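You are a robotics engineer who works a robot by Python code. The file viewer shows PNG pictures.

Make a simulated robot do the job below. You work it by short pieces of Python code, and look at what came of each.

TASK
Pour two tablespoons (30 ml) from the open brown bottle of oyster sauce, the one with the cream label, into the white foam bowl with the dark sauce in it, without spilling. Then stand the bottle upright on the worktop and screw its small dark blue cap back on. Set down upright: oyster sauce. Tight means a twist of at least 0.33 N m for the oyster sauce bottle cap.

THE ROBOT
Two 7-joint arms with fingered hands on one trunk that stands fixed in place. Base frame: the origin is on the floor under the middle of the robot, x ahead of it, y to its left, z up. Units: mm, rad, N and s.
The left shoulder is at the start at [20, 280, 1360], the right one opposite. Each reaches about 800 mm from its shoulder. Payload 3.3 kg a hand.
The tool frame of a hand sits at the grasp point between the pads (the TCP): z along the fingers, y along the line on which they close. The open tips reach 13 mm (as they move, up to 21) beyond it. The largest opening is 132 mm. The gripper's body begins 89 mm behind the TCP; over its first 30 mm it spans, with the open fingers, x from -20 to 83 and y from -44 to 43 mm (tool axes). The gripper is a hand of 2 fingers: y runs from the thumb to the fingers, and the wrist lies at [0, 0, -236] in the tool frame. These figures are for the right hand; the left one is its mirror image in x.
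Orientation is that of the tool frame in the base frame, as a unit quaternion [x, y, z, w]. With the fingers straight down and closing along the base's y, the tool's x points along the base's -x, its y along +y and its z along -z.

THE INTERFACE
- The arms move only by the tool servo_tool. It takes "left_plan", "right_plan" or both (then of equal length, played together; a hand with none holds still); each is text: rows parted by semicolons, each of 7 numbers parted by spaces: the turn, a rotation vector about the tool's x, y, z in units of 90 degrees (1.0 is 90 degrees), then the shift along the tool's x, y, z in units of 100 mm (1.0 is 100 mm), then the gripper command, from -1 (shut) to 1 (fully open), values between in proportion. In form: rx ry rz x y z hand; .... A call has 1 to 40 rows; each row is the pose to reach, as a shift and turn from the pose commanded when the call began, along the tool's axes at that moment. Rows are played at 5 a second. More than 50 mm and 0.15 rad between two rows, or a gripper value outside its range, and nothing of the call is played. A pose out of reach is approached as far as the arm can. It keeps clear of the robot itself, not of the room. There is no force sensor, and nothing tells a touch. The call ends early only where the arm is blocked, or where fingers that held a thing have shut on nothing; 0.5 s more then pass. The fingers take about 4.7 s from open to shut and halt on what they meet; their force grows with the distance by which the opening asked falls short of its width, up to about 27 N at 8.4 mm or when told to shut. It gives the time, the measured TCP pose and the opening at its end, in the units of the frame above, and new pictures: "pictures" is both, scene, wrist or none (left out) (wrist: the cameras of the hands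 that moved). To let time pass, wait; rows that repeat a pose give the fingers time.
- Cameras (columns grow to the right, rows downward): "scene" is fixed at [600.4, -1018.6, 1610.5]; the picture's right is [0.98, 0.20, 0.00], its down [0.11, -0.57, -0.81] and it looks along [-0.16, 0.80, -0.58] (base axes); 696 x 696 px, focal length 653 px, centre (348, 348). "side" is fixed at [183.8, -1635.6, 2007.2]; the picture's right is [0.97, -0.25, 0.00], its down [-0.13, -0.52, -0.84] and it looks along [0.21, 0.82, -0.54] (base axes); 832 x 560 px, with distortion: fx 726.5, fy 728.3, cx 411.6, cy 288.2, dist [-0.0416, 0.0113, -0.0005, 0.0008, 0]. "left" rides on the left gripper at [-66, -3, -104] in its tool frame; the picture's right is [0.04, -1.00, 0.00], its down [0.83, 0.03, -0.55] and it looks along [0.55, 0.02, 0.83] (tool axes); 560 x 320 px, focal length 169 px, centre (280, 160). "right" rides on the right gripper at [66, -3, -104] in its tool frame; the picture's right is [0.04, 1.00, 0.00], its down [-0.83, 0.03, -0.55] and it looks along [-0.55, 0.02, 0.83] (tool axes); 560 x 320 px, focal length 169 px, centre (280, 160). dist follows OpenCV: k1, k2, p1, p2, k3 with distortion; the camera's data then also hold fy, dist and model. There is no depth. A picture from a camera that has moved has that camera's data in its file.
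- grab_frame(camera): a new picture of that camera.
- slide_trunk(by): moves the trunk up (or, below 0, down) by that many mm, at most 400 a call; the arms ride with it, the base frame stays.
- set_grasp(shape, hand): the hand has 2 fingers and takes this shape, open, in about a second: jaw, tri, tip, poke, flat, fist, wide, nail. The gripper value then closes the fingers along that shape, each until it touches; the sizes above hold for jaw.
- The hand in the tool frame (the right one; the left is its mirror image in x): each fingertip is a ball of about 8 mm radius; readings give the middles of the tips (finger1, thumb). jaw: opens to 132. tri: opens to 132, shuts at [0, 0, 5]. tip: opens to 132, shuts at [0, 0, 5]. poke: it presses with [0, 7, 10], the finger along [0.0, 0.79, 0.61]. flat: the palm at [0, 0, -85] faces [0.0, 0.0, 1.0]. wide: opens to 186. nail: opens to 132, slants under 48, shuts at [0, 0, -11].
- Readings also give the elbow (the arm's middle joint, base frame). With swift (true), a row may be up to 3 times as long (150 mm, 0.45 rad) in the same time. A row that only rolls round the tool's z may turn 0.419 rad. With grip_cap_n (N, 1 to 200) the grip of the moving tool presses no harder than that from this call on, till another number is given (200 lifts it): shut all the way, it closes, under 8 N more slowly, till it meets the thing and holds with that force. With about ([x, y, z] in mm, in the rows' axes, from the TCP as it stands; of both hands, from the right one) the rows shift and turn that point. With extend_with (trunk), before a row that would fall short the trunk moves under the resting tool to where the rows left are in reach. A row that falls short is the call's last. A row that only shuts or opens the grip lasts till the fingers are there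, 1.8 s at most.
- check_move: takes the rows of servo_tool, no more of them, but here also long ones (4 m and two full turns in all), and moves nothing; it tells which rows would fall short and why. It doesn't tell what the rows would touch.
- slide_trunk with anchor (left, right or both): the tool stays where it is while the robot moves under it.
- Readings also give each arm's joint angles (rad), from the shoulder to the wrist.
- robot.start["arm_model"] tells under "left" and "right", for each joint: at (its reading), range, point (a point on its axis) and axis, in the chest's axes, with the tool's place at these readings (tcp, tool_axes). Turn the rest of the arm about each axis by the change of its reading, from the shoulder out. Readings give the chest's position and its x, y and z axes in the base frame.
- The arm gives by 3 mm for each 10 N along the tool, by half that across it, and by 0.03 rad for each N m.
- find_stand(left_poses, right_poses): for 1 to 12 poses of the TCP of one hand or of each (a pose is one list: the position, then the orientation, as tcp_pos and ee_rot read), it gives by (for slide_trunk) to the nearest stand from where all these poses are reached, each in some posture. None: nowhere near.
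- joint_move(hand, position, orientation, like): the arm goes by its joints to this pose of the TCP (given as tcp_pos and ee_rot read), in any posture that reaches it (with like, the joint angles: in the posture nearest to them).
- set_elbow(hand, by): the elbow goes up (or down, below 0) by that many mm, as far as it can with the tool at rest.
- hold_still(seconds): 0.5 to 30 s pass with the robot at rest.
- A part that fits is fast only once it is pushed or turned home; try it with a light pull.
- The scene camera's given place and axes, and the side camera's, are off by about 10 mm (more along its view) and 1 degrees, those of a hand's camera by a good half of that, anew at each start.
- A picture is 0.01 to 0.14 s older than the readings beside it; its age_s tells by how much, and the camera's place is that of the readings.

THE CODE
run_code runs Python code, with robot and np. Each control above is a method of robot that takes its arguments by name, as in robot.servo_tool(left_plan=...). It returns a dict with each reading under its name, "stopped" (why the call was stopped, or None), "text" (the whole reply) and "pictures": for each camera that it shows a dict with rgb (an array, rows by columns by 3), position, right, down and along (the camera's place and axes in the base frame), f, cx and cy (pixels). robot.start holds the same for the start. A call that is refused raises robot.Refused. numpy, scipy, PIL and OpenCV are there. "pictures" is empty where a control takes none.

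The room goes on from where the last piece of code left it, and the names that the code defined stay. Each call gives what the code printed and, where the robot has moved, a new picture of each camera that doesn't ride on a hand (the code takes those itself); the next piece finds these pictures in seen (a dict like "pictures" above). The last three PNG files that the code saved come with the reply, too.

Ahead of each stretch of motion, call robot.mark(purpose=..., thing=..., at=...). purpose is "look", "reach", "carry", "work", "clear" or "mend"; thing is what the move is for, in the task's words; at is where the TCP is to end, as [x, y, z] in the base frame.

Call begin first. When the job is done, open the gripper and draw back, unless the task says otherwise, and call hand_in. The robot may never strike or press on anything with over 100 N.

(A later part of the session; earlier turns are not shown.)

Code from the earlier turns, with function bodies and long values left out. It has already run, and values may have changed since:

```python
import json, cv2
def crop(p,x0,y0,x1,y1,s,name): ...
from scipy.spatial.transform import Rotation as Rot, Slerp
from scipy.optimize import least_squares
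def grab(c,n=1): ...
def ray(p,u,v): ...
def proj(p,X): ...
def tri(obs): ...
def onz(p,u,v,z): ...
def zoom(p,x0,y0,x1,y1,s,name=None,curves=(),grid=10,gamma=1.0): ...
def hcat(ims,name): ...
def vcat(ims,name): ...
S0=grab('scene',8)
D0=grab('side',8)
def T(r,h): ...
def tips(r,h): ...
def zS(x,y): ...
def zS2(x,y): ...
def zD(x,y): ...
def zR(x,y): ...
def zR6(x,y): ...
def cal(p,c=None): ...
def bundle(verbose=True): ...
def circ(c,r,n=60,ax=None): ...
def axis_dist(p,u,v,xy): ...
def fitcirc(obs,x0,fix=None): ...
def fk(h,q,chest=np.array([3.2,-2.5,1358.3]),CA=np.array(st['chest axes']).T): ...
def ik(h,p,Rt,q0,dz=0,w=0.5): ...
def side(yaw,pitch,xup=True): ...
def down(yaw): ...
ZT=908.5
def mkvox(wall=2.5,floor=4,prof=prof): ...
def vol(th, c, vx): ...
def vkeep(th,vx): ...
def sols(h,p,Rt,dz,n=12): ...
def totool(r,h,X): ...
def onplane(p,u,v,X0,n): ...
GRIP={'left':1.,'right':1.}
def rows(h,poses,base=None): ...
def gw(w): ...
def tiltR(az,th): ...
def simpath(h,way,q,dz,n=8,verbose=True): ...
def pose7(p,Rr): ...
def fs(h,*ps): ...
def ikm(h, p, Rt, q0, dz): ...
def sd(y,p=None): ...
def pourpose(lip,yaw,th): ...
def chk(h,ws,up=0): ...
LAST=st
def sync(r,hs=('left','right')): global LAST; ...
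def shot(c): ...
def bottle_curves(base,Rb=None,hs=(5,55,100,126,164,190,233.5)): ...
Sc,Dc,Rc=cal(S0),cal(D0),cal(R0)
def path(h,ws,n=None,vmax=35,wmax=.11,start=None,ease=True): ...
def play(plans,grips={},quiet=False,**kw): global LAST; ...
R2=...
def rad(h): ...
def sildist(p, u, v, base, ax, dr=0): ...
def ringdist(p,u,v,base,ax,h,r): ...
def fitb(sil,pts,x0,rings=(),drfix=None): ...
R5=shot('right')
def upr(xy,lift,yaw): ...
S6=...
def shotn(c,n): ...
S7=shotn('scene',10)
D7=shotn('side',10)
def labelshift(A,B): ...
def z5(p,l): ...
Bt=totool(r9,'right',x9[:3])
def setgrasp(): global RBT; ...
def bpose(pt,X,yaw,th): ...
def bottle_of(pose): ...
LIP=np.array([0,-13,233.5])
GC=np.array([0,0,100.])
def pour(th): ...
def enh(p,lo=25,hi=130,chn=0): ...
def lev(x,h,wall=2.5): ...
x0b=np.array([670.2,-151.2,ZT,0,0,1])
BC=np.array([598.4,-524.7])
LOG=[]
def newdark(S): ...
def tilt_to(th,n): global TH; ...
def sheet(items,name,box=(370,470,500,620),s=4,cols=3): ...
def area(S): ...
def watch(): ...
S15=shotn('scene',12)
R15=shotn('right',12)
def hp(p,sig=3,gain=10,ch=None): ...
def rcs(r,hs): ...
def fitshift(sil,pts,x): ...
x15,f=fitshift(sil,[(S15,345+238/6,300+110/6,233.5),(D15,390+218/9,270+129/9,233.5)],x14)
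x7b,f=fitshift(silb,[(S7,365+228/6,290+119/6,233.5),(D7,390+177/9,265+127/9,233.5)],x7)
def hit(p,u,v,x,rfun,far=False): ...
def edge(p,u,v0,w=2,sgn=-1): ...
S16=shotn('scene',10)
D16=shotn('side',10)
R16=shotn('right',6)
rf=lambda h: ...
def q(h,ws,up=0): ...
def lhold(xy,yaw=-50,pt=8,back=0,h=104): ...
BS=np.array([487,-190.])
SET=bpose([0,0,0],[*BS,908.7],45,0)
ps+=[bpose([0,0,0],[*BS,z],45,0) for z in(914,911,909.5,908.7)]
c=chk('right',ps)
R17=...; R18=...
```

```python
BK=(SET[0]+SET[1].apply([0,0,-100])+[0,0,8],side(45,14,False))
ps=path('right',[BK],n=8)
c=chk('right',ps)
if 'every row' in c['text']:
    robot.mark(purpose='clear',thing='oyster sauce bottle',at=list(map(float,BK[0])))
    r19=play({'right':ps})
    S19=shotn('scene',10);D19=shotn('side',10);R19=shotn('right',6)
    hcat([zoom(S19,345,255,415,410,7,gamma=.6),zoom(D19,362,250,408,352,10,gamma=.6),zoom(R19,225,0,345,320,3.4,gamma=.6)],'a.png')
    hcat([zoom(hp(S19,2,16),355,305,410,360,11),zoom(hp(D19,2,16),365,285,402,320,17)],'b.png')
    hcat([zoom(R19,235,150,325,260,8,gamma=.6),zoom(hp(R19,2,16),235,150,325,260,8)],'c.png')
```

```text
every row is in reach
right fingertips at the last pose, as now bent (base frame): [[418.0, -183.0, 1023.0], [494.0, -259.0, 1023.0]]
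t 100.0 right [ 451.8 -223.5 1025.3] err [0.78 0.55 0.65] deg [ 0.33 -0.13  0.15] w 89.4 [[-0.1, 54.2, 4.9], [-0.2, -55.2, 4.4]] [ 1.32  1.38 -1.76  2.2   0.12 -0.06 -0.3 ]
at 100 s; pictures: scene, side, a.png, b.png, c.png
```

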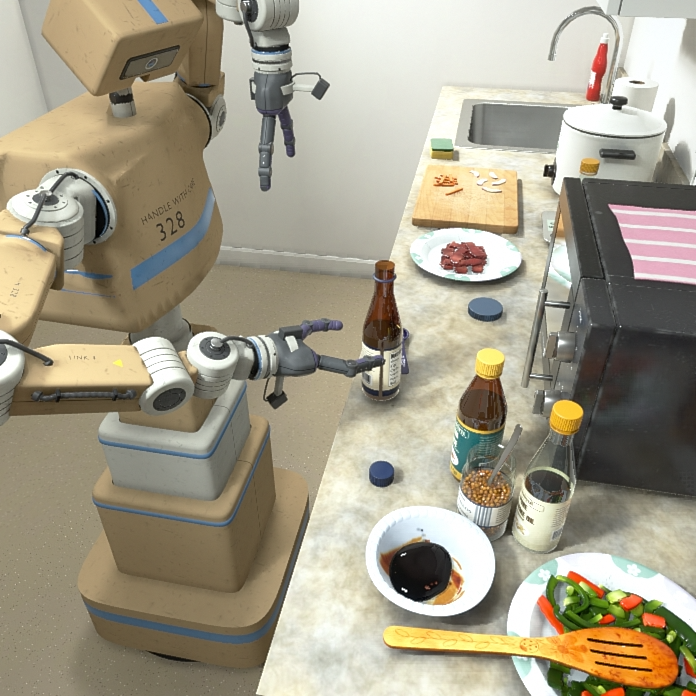

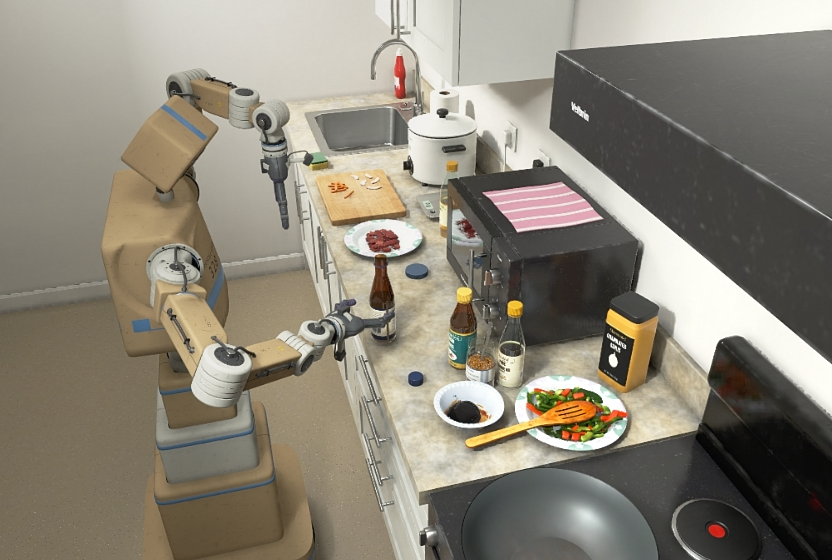

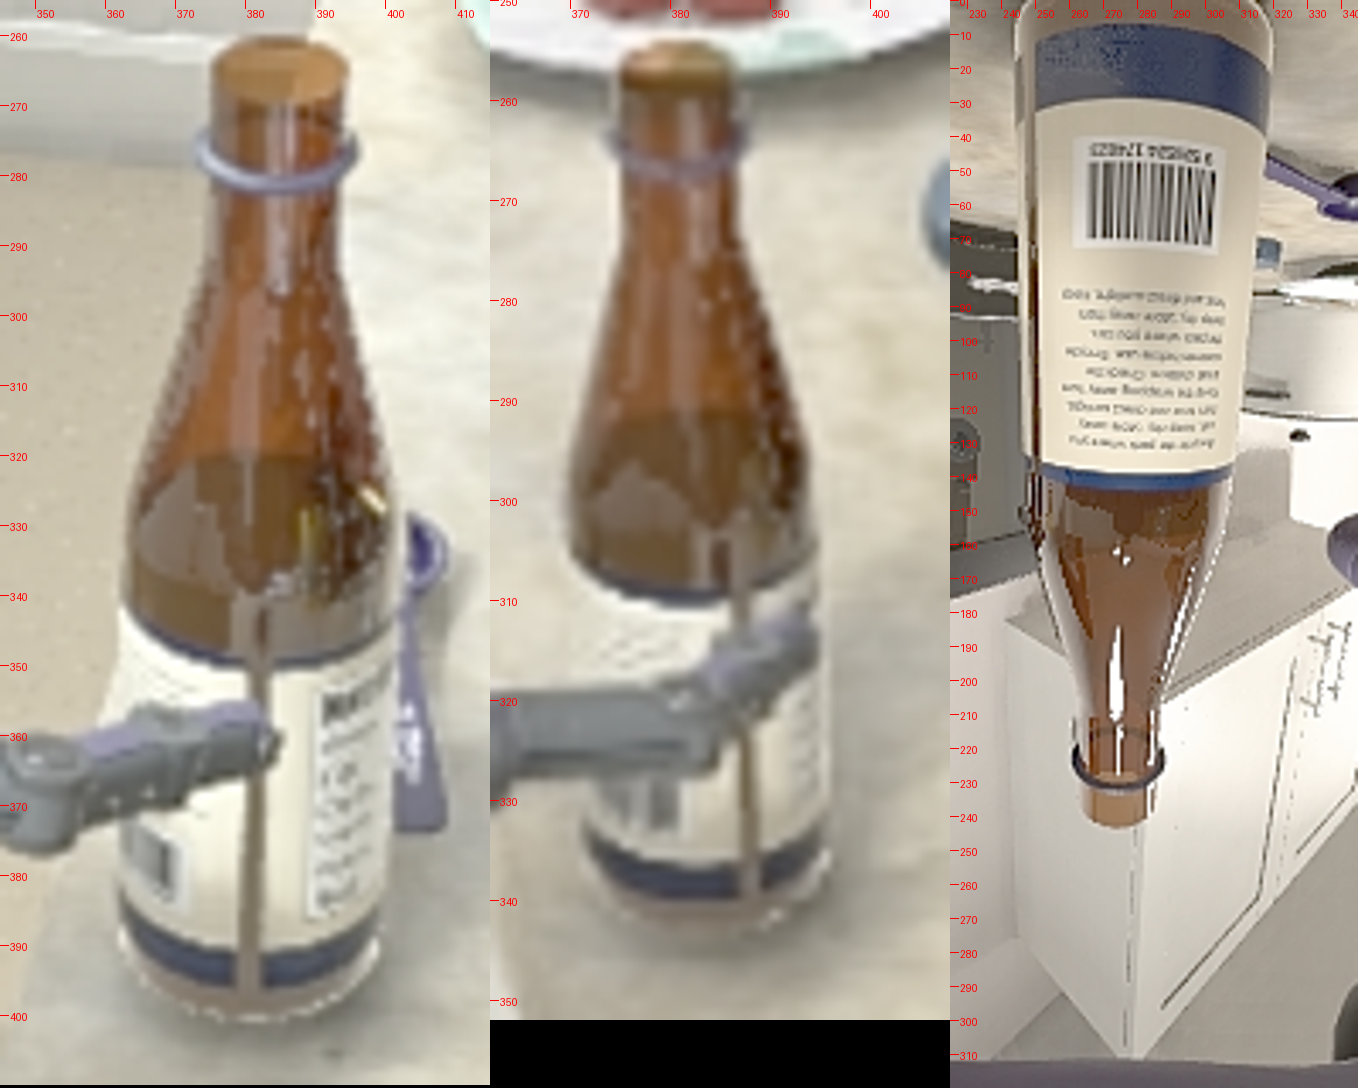

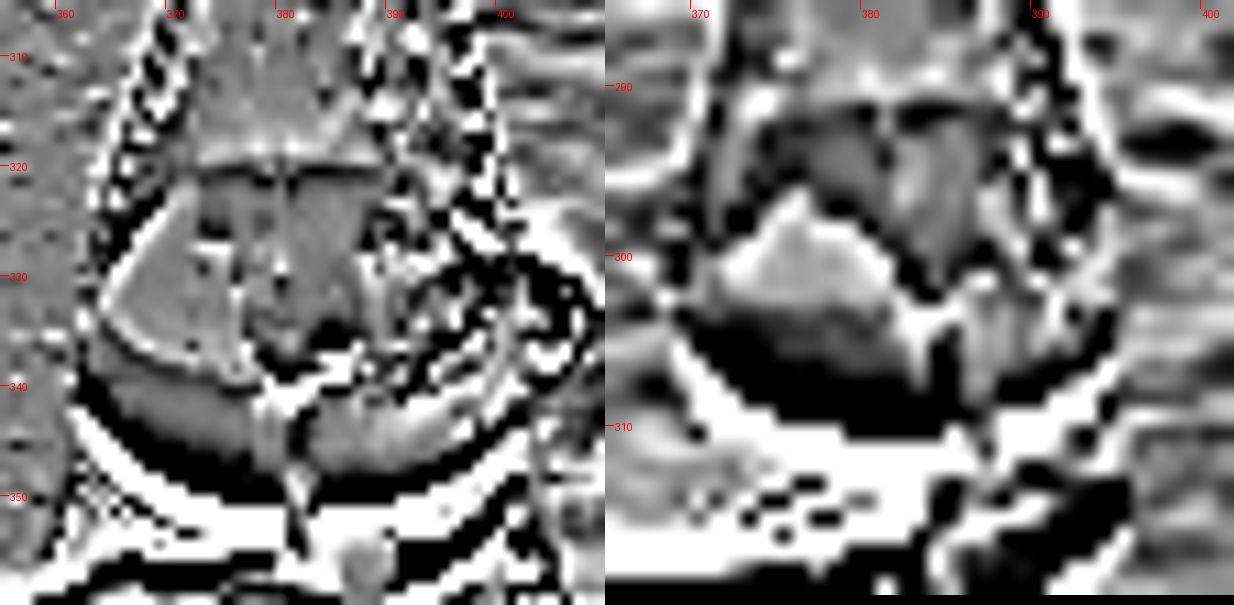

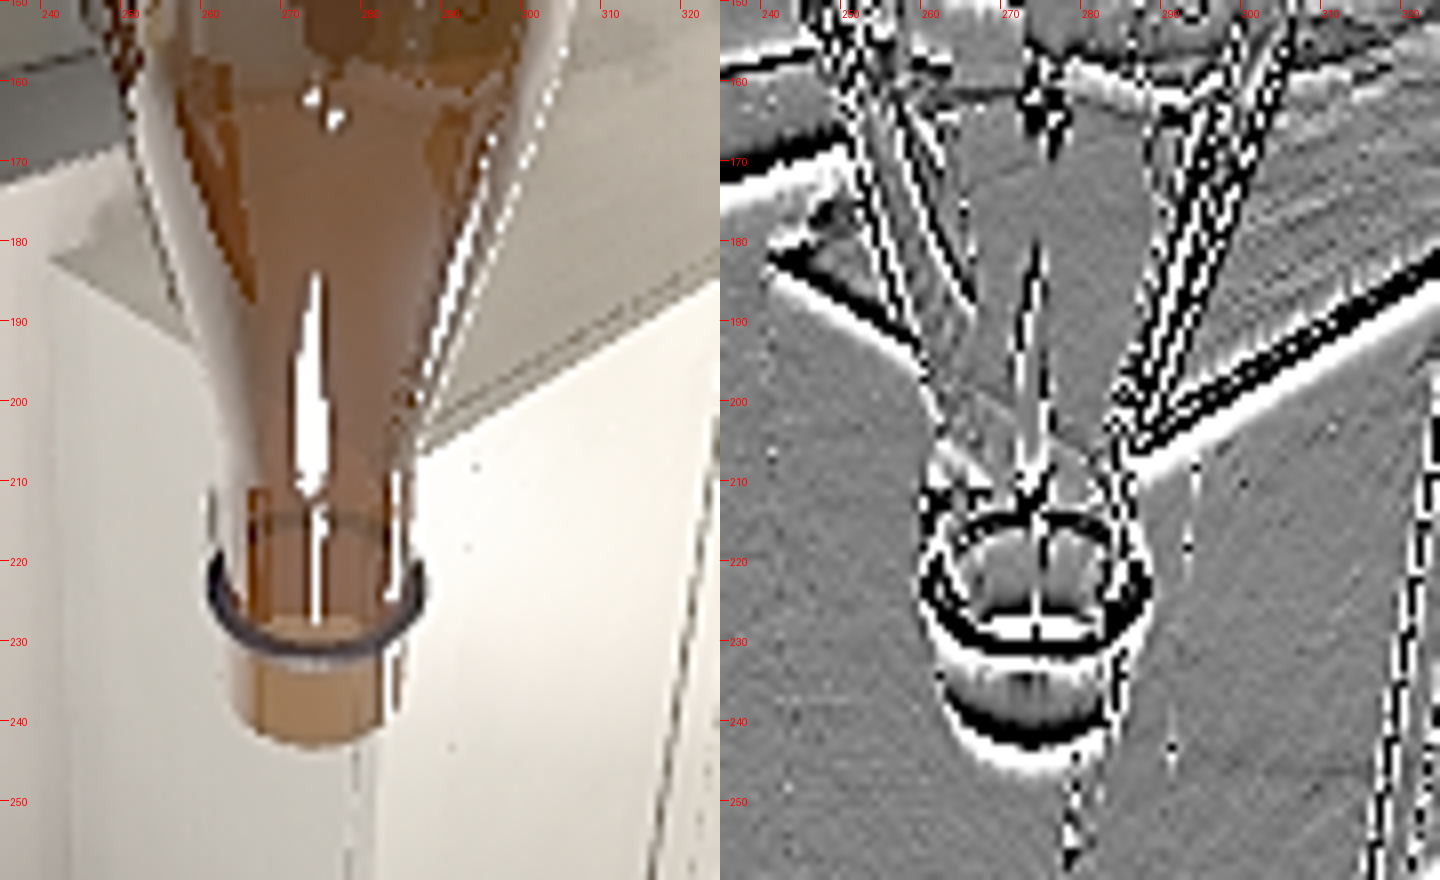

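```python
sil=[(S19,345+x/7,255+y/7) for x,y in [(118,620),(116,890),(400,620),(388,880),(255,1021),(211,72),(349,74),(160,990),(345,995)]]
sil+=[(D19,362+(x-490)/10,250+y/10) for x,y in [(570,570),(581,830),(819,570),(832,830),(712,938),(618,66),(737,64)]]
silR=[(R19,225+(x-950)/3.4,y/3.4) for x,y in [(1013,40),(1017,250),(1023,460),(1275,50),(1255,260),(1235,460)]]+[(R19,235+x/8,150+y/8) for x,y in[(228,690),(405,690),(316,748)]]
sil_=sil+silR
x19,f=fitb(sil_,[(S19,345+280/7,255+72/7,233.5),(D19,362+188/10,250+65/10,233.5)],[487,-190,909,0.001,0.001,1]);print(x19,x19[3:].tolist(),f)
x19b,f=fitshift(sil,[(S19,345+280/7,255+72/7,233.5),(D19,362+188/10,250+65/10,233.5)],np.array([487,-189,909.5,0,0,1]));print(x19b,x19b[3:5]*57.3,f)
def prof_edge(p,u0,u1,v0,w=3,sgn=-1,ch=0):
    a=p['rgb'].astype(float)[:,u0:u1,ch].mean(1);g=np.diff(a)*sgn;i0=int(round(v0))-1;i=i0-w+np.argmax(g[i0-w:i0+w+1])
    ww=np.clip(g[i-1:i+2],0,None);return (u0+u1)/2,i+1+(ww[2]-ww[0])/ww.sum()
ro=lambda h:30.5+0*h
for nm,p,x,far,lab in [('S0',S0,x0b,(504,508,315.3),(503,507,350.5)),('S7',S7,x7b,(393,398,360.7),None),('S6',S6,x7b,(393,398,360.5),(394,400,400.5)),('D7',D7,x7b,(411,415,310),None),('S19',S19,x19b,(381,385,319.5),(376,380,350)),('S19',S19,x19b,(375,378,319.8),(385,389,350)),('D19',D19,x19b,(382,386,290.7),(381,385,310.5)),('D0',D0,x0b,(448,452,269.5),(449,453,291))]:
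    e=prof_edge(p,*far,w=2);print(nm,'far',e,hit(p,*e,x,rf,True),'cream top',hit(p,*prof_edge(p,*lab,sgn=1),x,ro) if lab else '')
print(R19['rgb'][150:168,281:292].mean(1).round(0).T)
for v in(157,158,159): print(v,hit(R19,282,v,x19[:6],rf))
print('R19 cream top',hit(R19,*prof_edge(R19,272,280,139),x19[:6],ro),'R2',hit(R2,*prof_edge(R2,273,281,206),x0b,ro),hit(R2,277,242.3,x0b,rf))
hcat([zoom(R19,240,135,315,180,11,gamma=.6),zoom(enh(R19,10,50,1),240,135,315,180,11)],'a.png')
hcat([zoom(cal(enh(S19,10,70,1)),355,305,410,360,12,None,[circ(x19b[:3]+x19b[3:]*120,26.4)]),zoom(cal(enh(D19,10,70,1)),365,280,402,320,17,None,[circ(x19b[:3]+x19b[3:]*120,26.4)])],'b.png')
```

```text
[ 488.31 -188.78  908.63    0.      0.01    1.      0.  ] [0.00024520742745666354, 0.007743558375683117, 0.9999699881386892, 0.004935561366239586] [ 0.71  0.27 -0.22  0.26 -1.05  0.38 -0.42 -1.2  -0.32  0.38  0.81 -0.92 -0.04  0.33  0.12 -0.07 -0.36  0.47  0.91 -0.16 -0.16 -0.2   0.04  0.13 -0.66  0.37
 -0.49 -0.04  0.41  0.    0.02]
[ 487.93 -187.97  908.76   -0.      0.      1.  ] [-0.01  0.02] [ 0.55  0.2   0.16  0.6  -0.39  0.02  0.02 -0.86  0.3   0.19  0.56 -0.51  0.45  0.86  0.09  0.23 -0.03 -0.3  -0.14  0.58  0.31  0.34 -0.25 -0.01  0.04]
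S0 far (506.0, np.float64(314.7586206896552)) [132.8   85.28] cream top [102.15 -80.75]
S7 far (395.5, np.float64(360.8333333333333)) [131.05 112.19] cream top 
S6 far (395.5, np.float64(360.88659793814435)) [130.95 112.18] cream top [103.6  -87.45]
D7 far (413.0, np.float64(310.69662921348316)) [129.1   59.58] cream top 
S19 far (383.0, np.float64(319.7388535031847)) [121.55  97.6 ] cream top [102.25 -93.49]
S19 far (376.5, np.float64(319.65555555555557)) [122.9  120.88] cream top [102.3  -67.65]
D19 far (384.0, np.float64(290.6779661016949)) [122.45  67.09] cream top [ 101.   -101.11]
D0 far (450.0, np.float64(269.17721518987344)) [133.65  66.21] cream top [101.1  -97.18]
[[54. 51. 53. 53. 52. 55. 53. 54. 68. 74. 76. 82. 79. 73. 72. 72. 74. 75.]
 [32. 29. 30. 29. 30. 33. 29. 28. 39. 44. 46. 54. 51. 45. 42. 42. 45. 44.]
 [18. 13. 13. 13. 13. 16. 13. 11. 20. 25. 29. 37. 35. 28. 24. 24. 26. 25.]]
157 [ 118.95 -143.93]
158 [ 120.   -144.13]
159 [ 121.05 -144.32]
R19 cream top [ 101.8  -131.71] R2 [100.75 173.71] [131.2  171.05]
at 100 s; pictures: a.png, b.png
```

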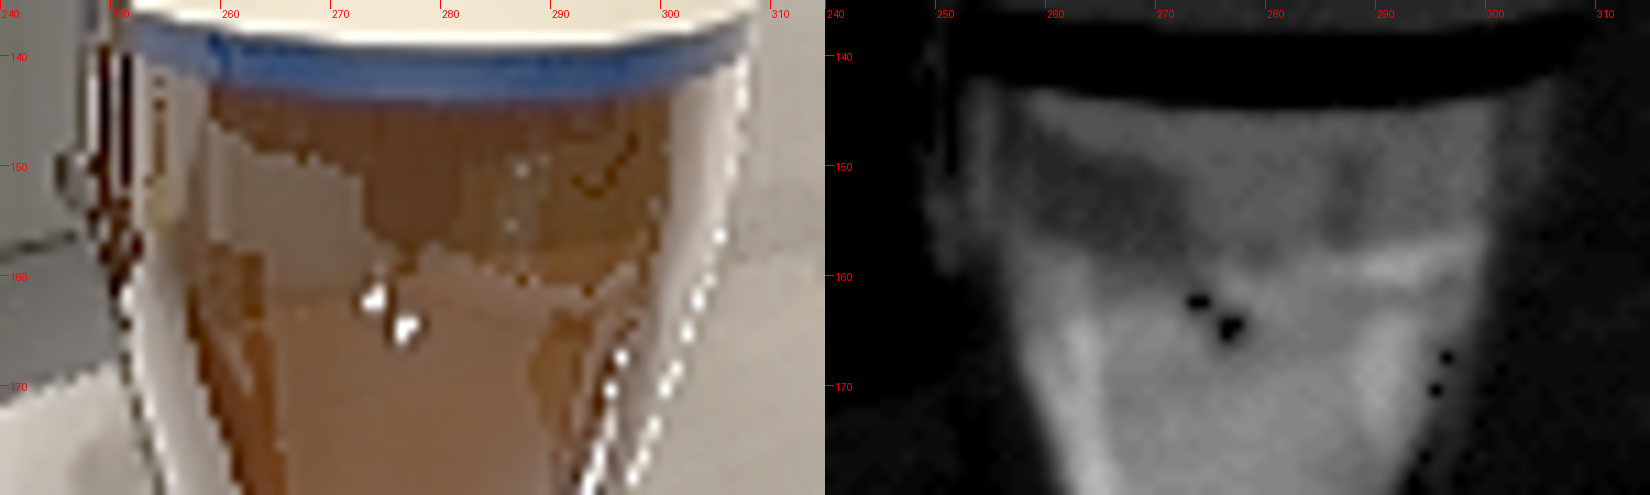

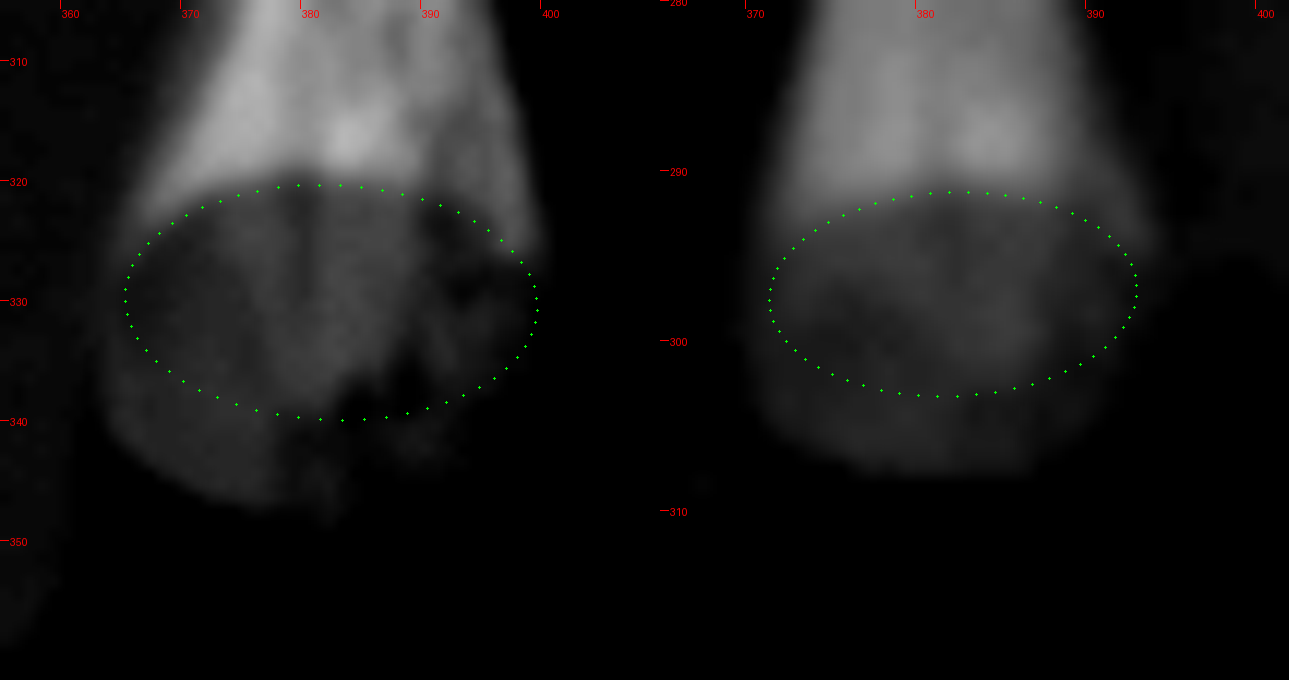

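```python
from scipy.ndimage import map_coordinates
def far_pts(p,x,h,r,azs):
    pc=cal(p);a=p['rgb'].astype(float);red=a[...,0]-a[...,1];c=x[:3]+x[3:6]*h;out=[]
    for az in azs:
        t=np.radians([az-1,az,az+1]);uv=proj(pc,c+r*np.c_[np.cos(t),np.sin(t),0*t]);tg=uv[2]-uv[0];n=np.array([tg[1],-tg[0]]);n/=np.linalg.norm(n)
        if n[1]>0:n=-n
        n=np.array([0,-1.])
        s=np.arange(-4,4.01,.1);val=map_coordinates(red,[uv[1,1]+s*n[1]-.5,uv[1,0]+s*n[0]-.5],order=1)
        lo,hi=val[:12].mean(),val[-12:].mean()
        if hi-lo>9:
            s0=s[np.argmin(np.abs(val-(lo+hi)/2)+.3*np.abs(s))];out.append(uv[1]+s0*n)
    return np.array(out)
for nm,p,x,h,r,az0 in[('S19',S19,x19b,121,27,98),('D19',D19,x19b,121,27,78),('S7',S7,x7b,131,25,96),('D7',D7,x7b,131,25,76),('D0',D0,x0b,131,25,72),('S0',S0,x0b,131,25,85)]:
    uv=far_pts(p,x,h,r,np.arange(az0-66,az0+67,4))
    s=least_squares(lambda z:[np.linalg.norm(onz(cal(p),u,v,x[2]+z[0])[:2]-(x[:2]+x[3:5]*z[0]))-z[1] for u,v in uv],[h,r],loss='soft_l1',f_scale=.5)
    print(nm,len(uv),s.x,np.std(s.fun),uv[[0,-1],0])
hcat([zoom(R5,195,0,385,135,6,gamma=.55),zoom(enh(R19,15,45,1),250,148,305,172,9)],'a.png')
q5=dict(R5);a=cv2.GaussianBlur(R5['rgb'].astype(np.float32),(0,0),1.0);q5['rgb']=np.dstack([np.clip((a[...,0]-a[...,1]-12)*12,0,255).astype(np.uint8)]*3)
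zoom(q5,195,60,385,150,8,'b.png')
```

```text
S19 34 [123.34  24.67] 0.6531697528293103 [398.64 366.8 ]
D19 25 [119.97  28.9 ] 0.3138060861419507 [389.39 373.22]
S7 24 [126.34  30.6 ] 0.7974110357841195 [413.75 387.25]
D7 29 [132.51  22.99] 0.8379876748389444 [418.75 401.04]
D0 22 [136.96  18.03] 1.2207740084735652 [455.58 442.45]
S0 20 [133.49  23.27] 0.4455835015281864 [520.18 503.11]
at 100 s; pictures: a.png, b.png
```

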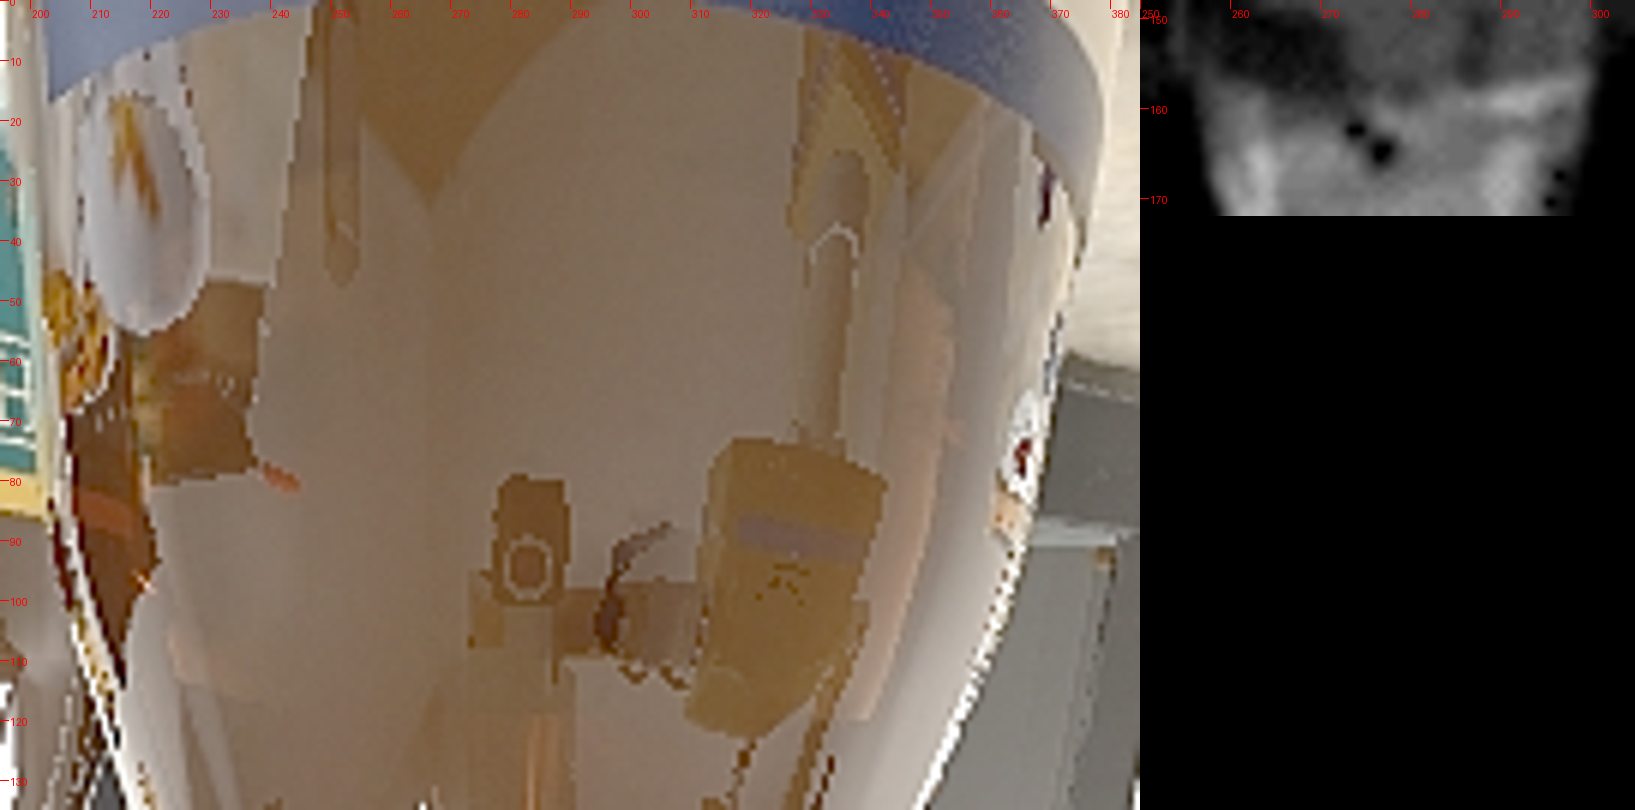

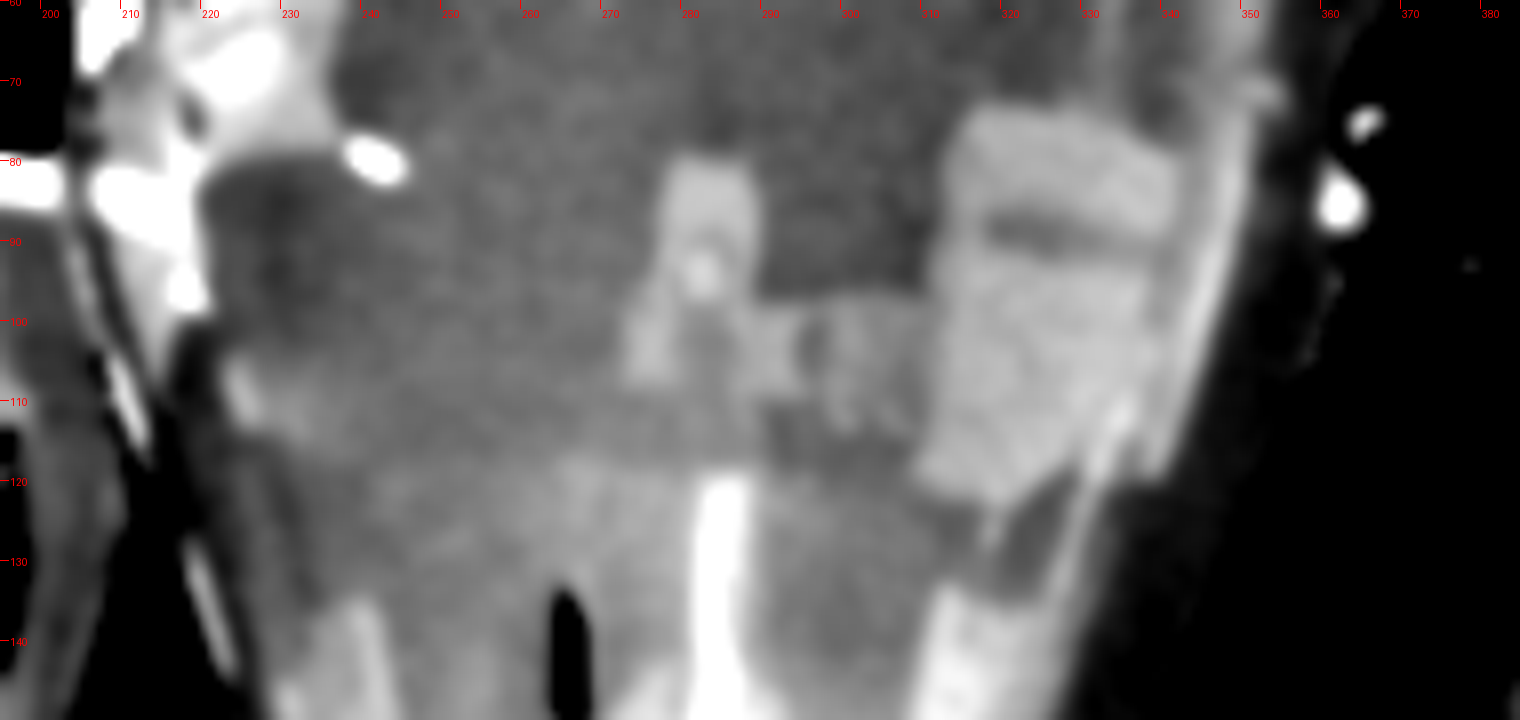

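```python
def zf(X): return 911.7+np.clip(np.linalg.norm(X-BC,axis=-1)-42.5,0,None)*1.75
def mound(H,B,apex):
    ph=np.radians(np.arange(0,360,4));dirs=np.c_[np.cos(ph),np.sin(ph)];s=np.full(len(ph),911.7+H);alive=np.ones(len(ph),bool);V=0;pts=[];dr=.1
    for r in np.arange(0,90,dr):
        X=apex+dirs*r;h=s-zf(X);alive&=h>.4
        if not alive.any():break
        V+=(h[alive]*r*dr*np.radians(4)).sum();pts.append(np.c_[X,s][alive]);s=np.where(alive,s-dr*B/np.maximum(h,.4),s)
    uv=proj(Sc,np.vstack(pts));hull=cv2.convexHull(uv.astype(np.float32))
    rim=proj(Sc,circ([*BC,949],62.5)).astype(np.float32)
    A,_=cv2.intersectConvexConvex(hull,cv2.convexHull(rim));return V/1000,A
for B in(1.2,1.8,2.6):
    o=np.array([mound(H,B,np.array([588,-521.])) for H in np.sqrt(2*B*np.array([26,29,32,36,40,44,48,52]))])
    f=lambda A:np.interp(A,o[:,1],o[:,0]);k=22/(f(3080)-f(1569))
    print(B,'V0 %.1f V1 %.1f'%(f(1569),f(3080)),[(A,round((f(A)-f(3080))*k,1)) for A in(2906,3200,3300,3400,3500,3600)])
ps=path('right',[SET],n=8)
robot.mark(purpose='reach',thing='oyster sauce bottle',at=list(map(float,SET[0])))
r20=play({'right':ps},{'right':[gw(92)]*6+[gw(70)]*2},pictures='wrist');print(labelshift(R18,r20['pictures']['right']))
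if not r20['stopped']:
    r21=play({'right':[SET]*2},{'right':-1.},pictures='wrist');R21=r21['pictures']['right'];print(labelshift(R17,R21))
    if 7<r21['right_width']<16:
        robot.mark(purpose='carry',thing='oyster sauce bottle',at=list(map(float,pour(72)[0])))
        r22=play({'right':path('right',[(SET[0]+[0,-6,14],SET[1])],n=4)},pictures='wrist');R22=r22['pictures']['right'];print(labelshift(R17,R22))
        vcat([zoom(R17,0,0,560,320,2,grid=20),zoom(R22,0,0,560,320,2,grid=20)],'a.png')
```

```text
1.2 V0 12.0 V1 30.8 [(2906, np.float64(-3.3)), (3200, np.float64(2.6)), (3300, np.float64(4.8)), (3400, np.float64(7.2)), (3500, np.float64(9.8)), (3600, np.float64(11.8))]
1.8 V0 14.5 V1 37.1 [(2906, np.float64(-3.2)), (3200, np.float64(2.6)), (3300, np.float64(4.8)), (3400, np.float64(7.0)), (3500, np.float64(9.5)), (3600, np.float64(12.1))]
2.6 V0 17.4 V1 44.0 [(2906, np.float64(-3.2)), (3200, np.float64(2.4)), (3300, np.float64(4.6)), (3400, np.float64(6.7)), (3500, np.float64(9.1)), (3600, np.float64(11.6))]
t 102.1 right [ 521.2 -154.7 1001. ] err [ 0.37 -0.46  0.24] deg [-0.1   0.2  -0.21] w 74.5 [[0.4, 42.8, 4.7], [0.3, -46.1, 5.8]] [ 1.26  1.   -1.78  1.93  0.29 -0.14 -0.32]
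[-4.8  -4.62  0.91 -3.06 -3.79  0.75]
t 106.4 right [ 521.6 -154.5 1001.3] err [ 0.77 -0.26  0.54] deg [ 0.05  0.09 -0.14] w 8.8 [[0.4, 1.1, 0.1], [-0.1, -10.0, 2.7]] [ 1.26  1.   -1.78  1.93  0.29 -0.14 -0.32]
[-4.06 -4.39  0.97 -2.12 -4.91  0.84]
t 107.9 right [ 522.4 -161.4 1015.1] err [ 1.57 -1.16  0.34] deg [ 0.32 -0.15 -0.14] w 8.7 [[-0.4, 0.7, 1.2], [-0.1, -10.0, 2.7]] [ 1.28  1.03 -1.77  1.94  0.26 -0.13 -0.3 ]
[-4.06 -5.9   0.96 -2.13 -5.71  0.72]
at 108 s; pictures: scene, side, a.png
```

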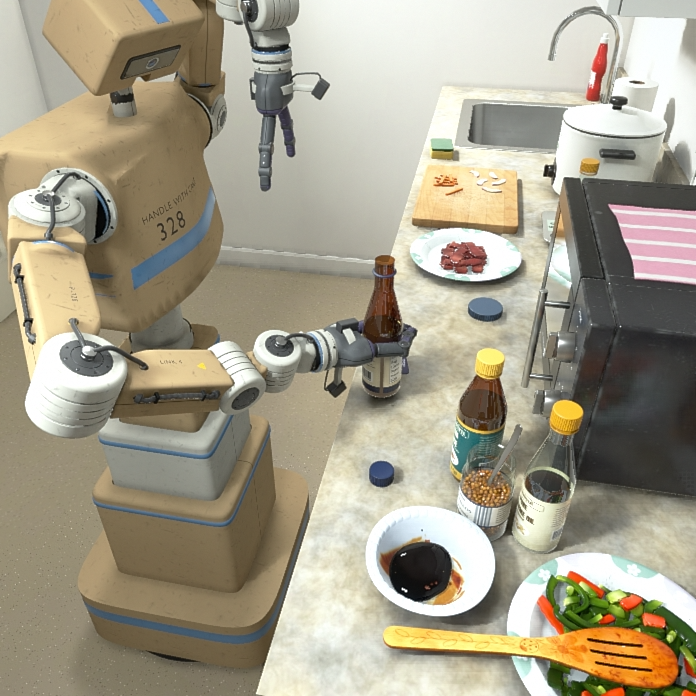

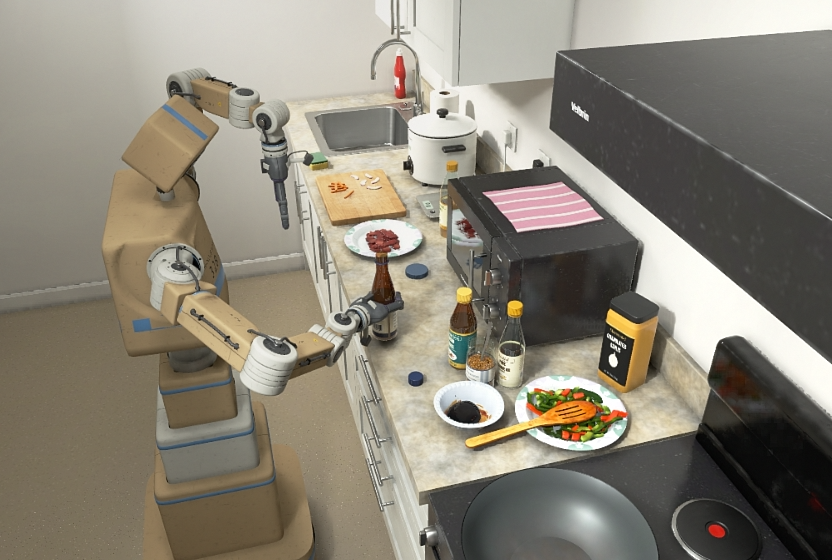

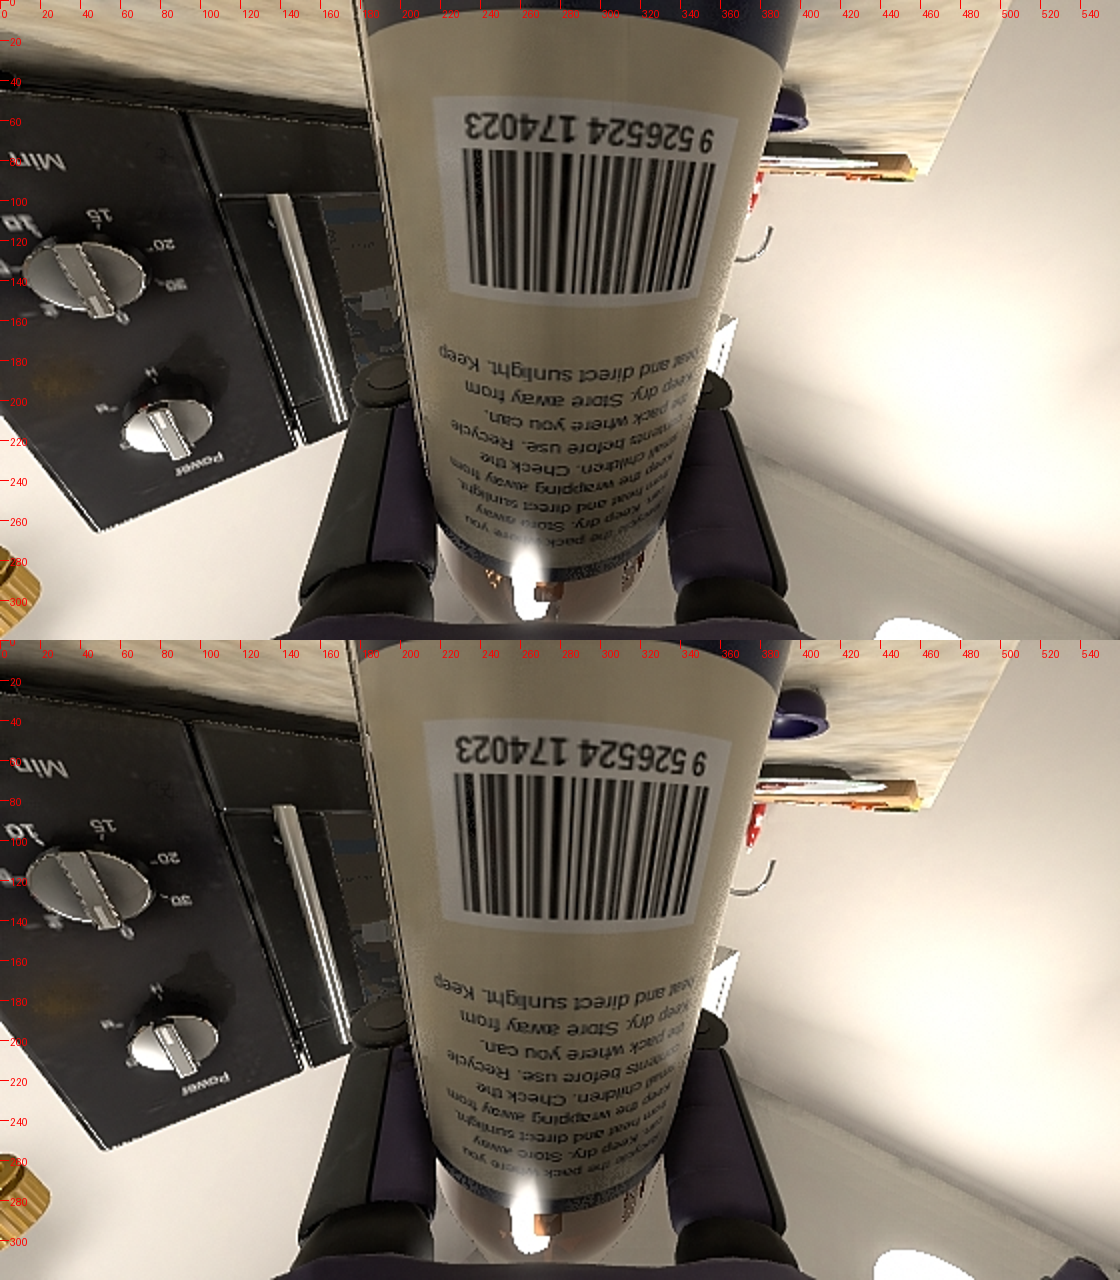

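```python
Bt=Bt+np.array([1.0,-.3,0])
ws=[bpose(GC,[500,-300,1045],42,3),bpose(GC,[506,-385,1036],40,35),pour(72),pour(86)]
ps=path('right',ws,n=28)
low=[]
for q_ in ps:
    b,Rb=bottle_of(q_);c=circ(b,31,ax=Rb);low.append(c[np.argmin(c[:,2])])
print(np.array(low)[::3])
c=chk('right',ps+[pour(99)])
assert 'every row' in c['text'] and np.array(low)[:,2].min()>917
r23=play({'right':ps},pictures='both');TH=86.
ls=labelshift(R22,r23['pictures']['right']);print(ls)
assert not r23['stopped'] and np.abs(ls[:2]).max()<14
A1=area(r23['pictures']['scene']);print('A1',A1);n2=len(LOG)
robot.mark(purpose='work',thing='pour oyster sauce into the white foam bowl',at=list(map(float,pour(99)[0])))
S=tilt_to(99,5);A=area(S);t0=LAST['t'];RATE=3.8;k=0
while True:
    V=max(0,A-A1)/46.
    rem=(7.9-3.0-V)/RATE
    if V>1 and rem<.62: k=max(0,int(round(rem/.2)));break
    if LAST['t']-t0>14 or LAST['stopped']:break
    A=watch()
r=play({'right':[pour(TH)]*k+[pour(x) for x in np.linspace(TH,70,5)[1:]]},pictures='scene');TH=70.;LOG.append((r['t'],TH,r['pictures']['scene'],r))
print('k',k,'area',area(r['pictures']['scene']))
r=robot.hold_still(seconds=2);S24=shot('scene');LOG.append((r['t'],TH,S24,r));print(area(S24),(area(S24)-3080)/45.)
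sheet(LOG[n2:][-6:],'a.png')
```

```text
[[ 509.69 -224.61  923.41]
 [ 515.74 -279.    937.81]
 [ 515.92 -327.65  942.69]
 [ 505.45 -351.81  937.9 ]
 [ 490.68 -360.48  935.81]
 [ 477.23 -359.97  934.09]
 [ 466.68 -359.68  923.58]
 [ 457.82 -356.09  919.93]
 [ 449.31 -346.98  943.18]
 [ 445.08 -341.53  965.76]]
every row is in reach
right fingertips at the last pose, as now bent (base frame): [[546.0, -382.0, 1037.0], [546.0, -380.0, 1027.0]]
t 115.0 right [ 544.2 -379.8 1004.3] err [ 3.1  -0.65 -0.53] deg [0.12 0.03 0.12] w 9.2 [[-0.3, -0.4, -0.2], [-0.1, -10.0, 2.7]] [ 0.91  1.15 -1.35  1.2   0.35  0.86  1.34]
[-4.01  8.42  0.69 -2.05  2.12  0.71]
A1 3053
t 116.8 cmd 99.0 meas 98.98 dark 770 w 9.2
117.4 3063 1.952
118.0 3067 1.955
118.6 3131 1.996
119.2 3176 2.024
t 121.4 right [ 544.2 -382.7  982.1] err [ 0.45 -0.38 -1.25] deg [0.19 0.09 0.23] w 9.2 [[-0.3, -0.4, -0.2], [-0.1, -10.0, 2.7]] [ 0.93  1.13 -1.42  1.15  0.36  0.86  1.06]
k 3 area 3535
3545 10.333333333333334
at 124 s; pictures: scene, side, a.png
```

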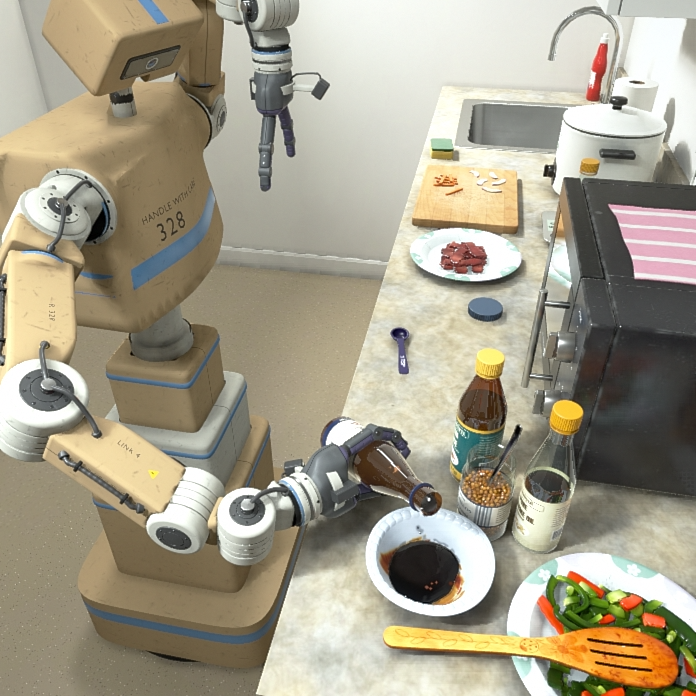

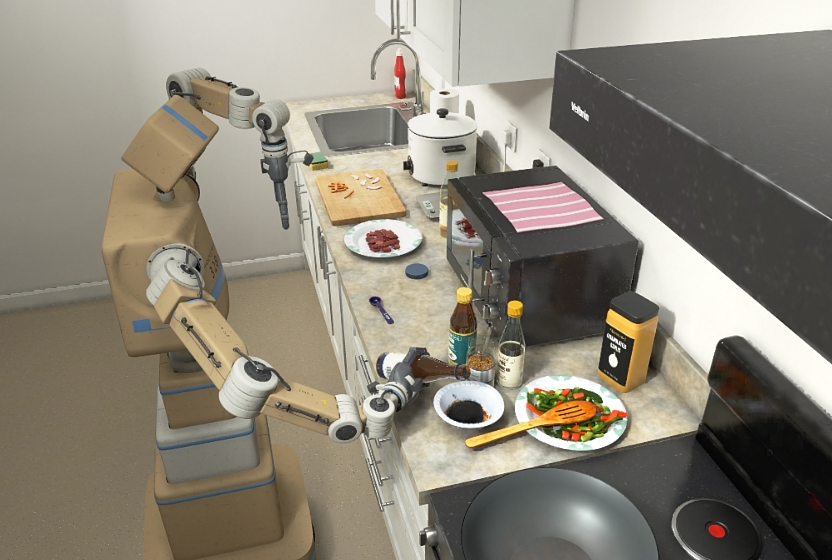

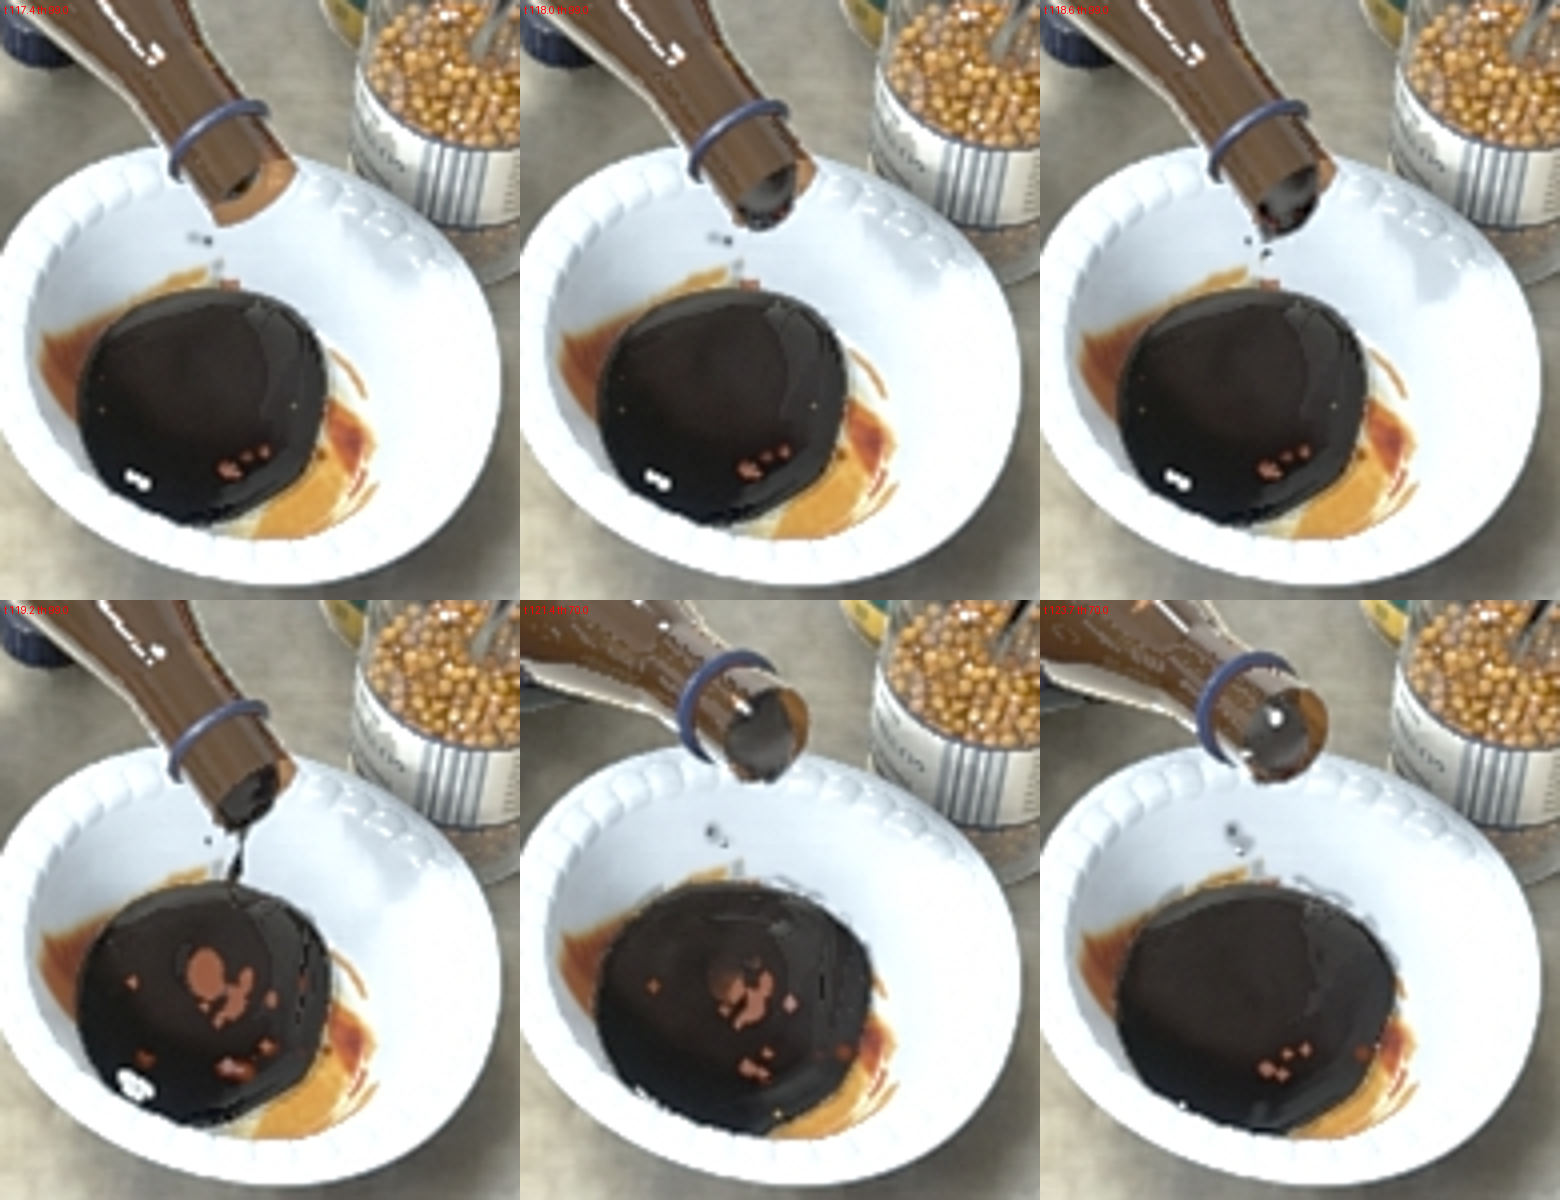

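```python
ws=[bpose(LIP,[585,-508,1112],40,46),bpose(GC,[508,-350,1047],41,3),(SET[0]+[5,-55,30],SET[1]),(SET[0]+[0,-2,9.3],SET[1])]
ps=path('right',ws,n=27)+[(SET[0]+[0,0,z],SET[1]) for z in(5.3,2.3,.8,0)]
c=chk('right',ps);assert 'every row' in c['text']
robot.mark(purpose='carry',thing='oyster sauce bottle',at=list(map(float,SET[0])))
r25=play({'right':ps},pictures='both');ls=labelshift(R22,r25['pictures']['right']);print(ls)
assert not r25['stopped'] and np.abs(ls[:2]).max()<12
robot.mark(purpose='clear',thing='oyster sauce bottle',at=list(map(float,BK[0])))
r=play({'right':[SET]*2},{'right':gw(92)})
assert r['right_width']>75
r26=play({'right':path('right',[BK],n=8)})
S26=shot('scene');D26=shot('side');R26=shot('right')
hcat([zoom(S26,345,255,415,410,7,gamma=.6),zoom(D26,362,250,408,352,10,gamma=.6),zoom(R26,225,0,345,320,3.4,gamma=.6)],'a.png')
```

```text
every row is in reach
right fingertips at the last pose, as now bent (base frame): [[522.0, -154.0, 1001.0], [531.0, -160.0, 1000.0]]
t 130.1 right [ 522.6 -153.7 1002.6] err [1.77 0.54 1.84] deg [ 0.13  0.12 -0.07] w 9.1 [[-0.3, -0.4, -0.2], [-0.1, -10.0, 2.7]] [ 1.31  0.99 -1.85  1.92  0.33 -0.14 -0.3 ]
[-1.09 -0.77  0.95 -0.89  0.51  0.65]
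t 132.3 right [ 522.4 -155.3 1001.5] err [ 1.57 -1.06  0.74] deg [ 0.02 -0.27 -0.12] w 91.0 [[0.1, 54.0, 4.8], [-0.6, -54.6, 5.4]] [ 1.31  0.99 -1.85  1.92  0.33 -0.13 -0.31]
t 134.6 right [ 451.9 -224.5 1025.9] err [ 0.88 -0.45  1.25] deg [ 0.09 -0.26 -0.11] w 91.0 [[0.2, 53.8, 5.8], [-0.6, -54.6, 5.4]] [ 1.4   1.38 -1.85  2.2   0.14 -0.07 -0.3 ]
at 135 s; pictures: scene, side, a.png
```

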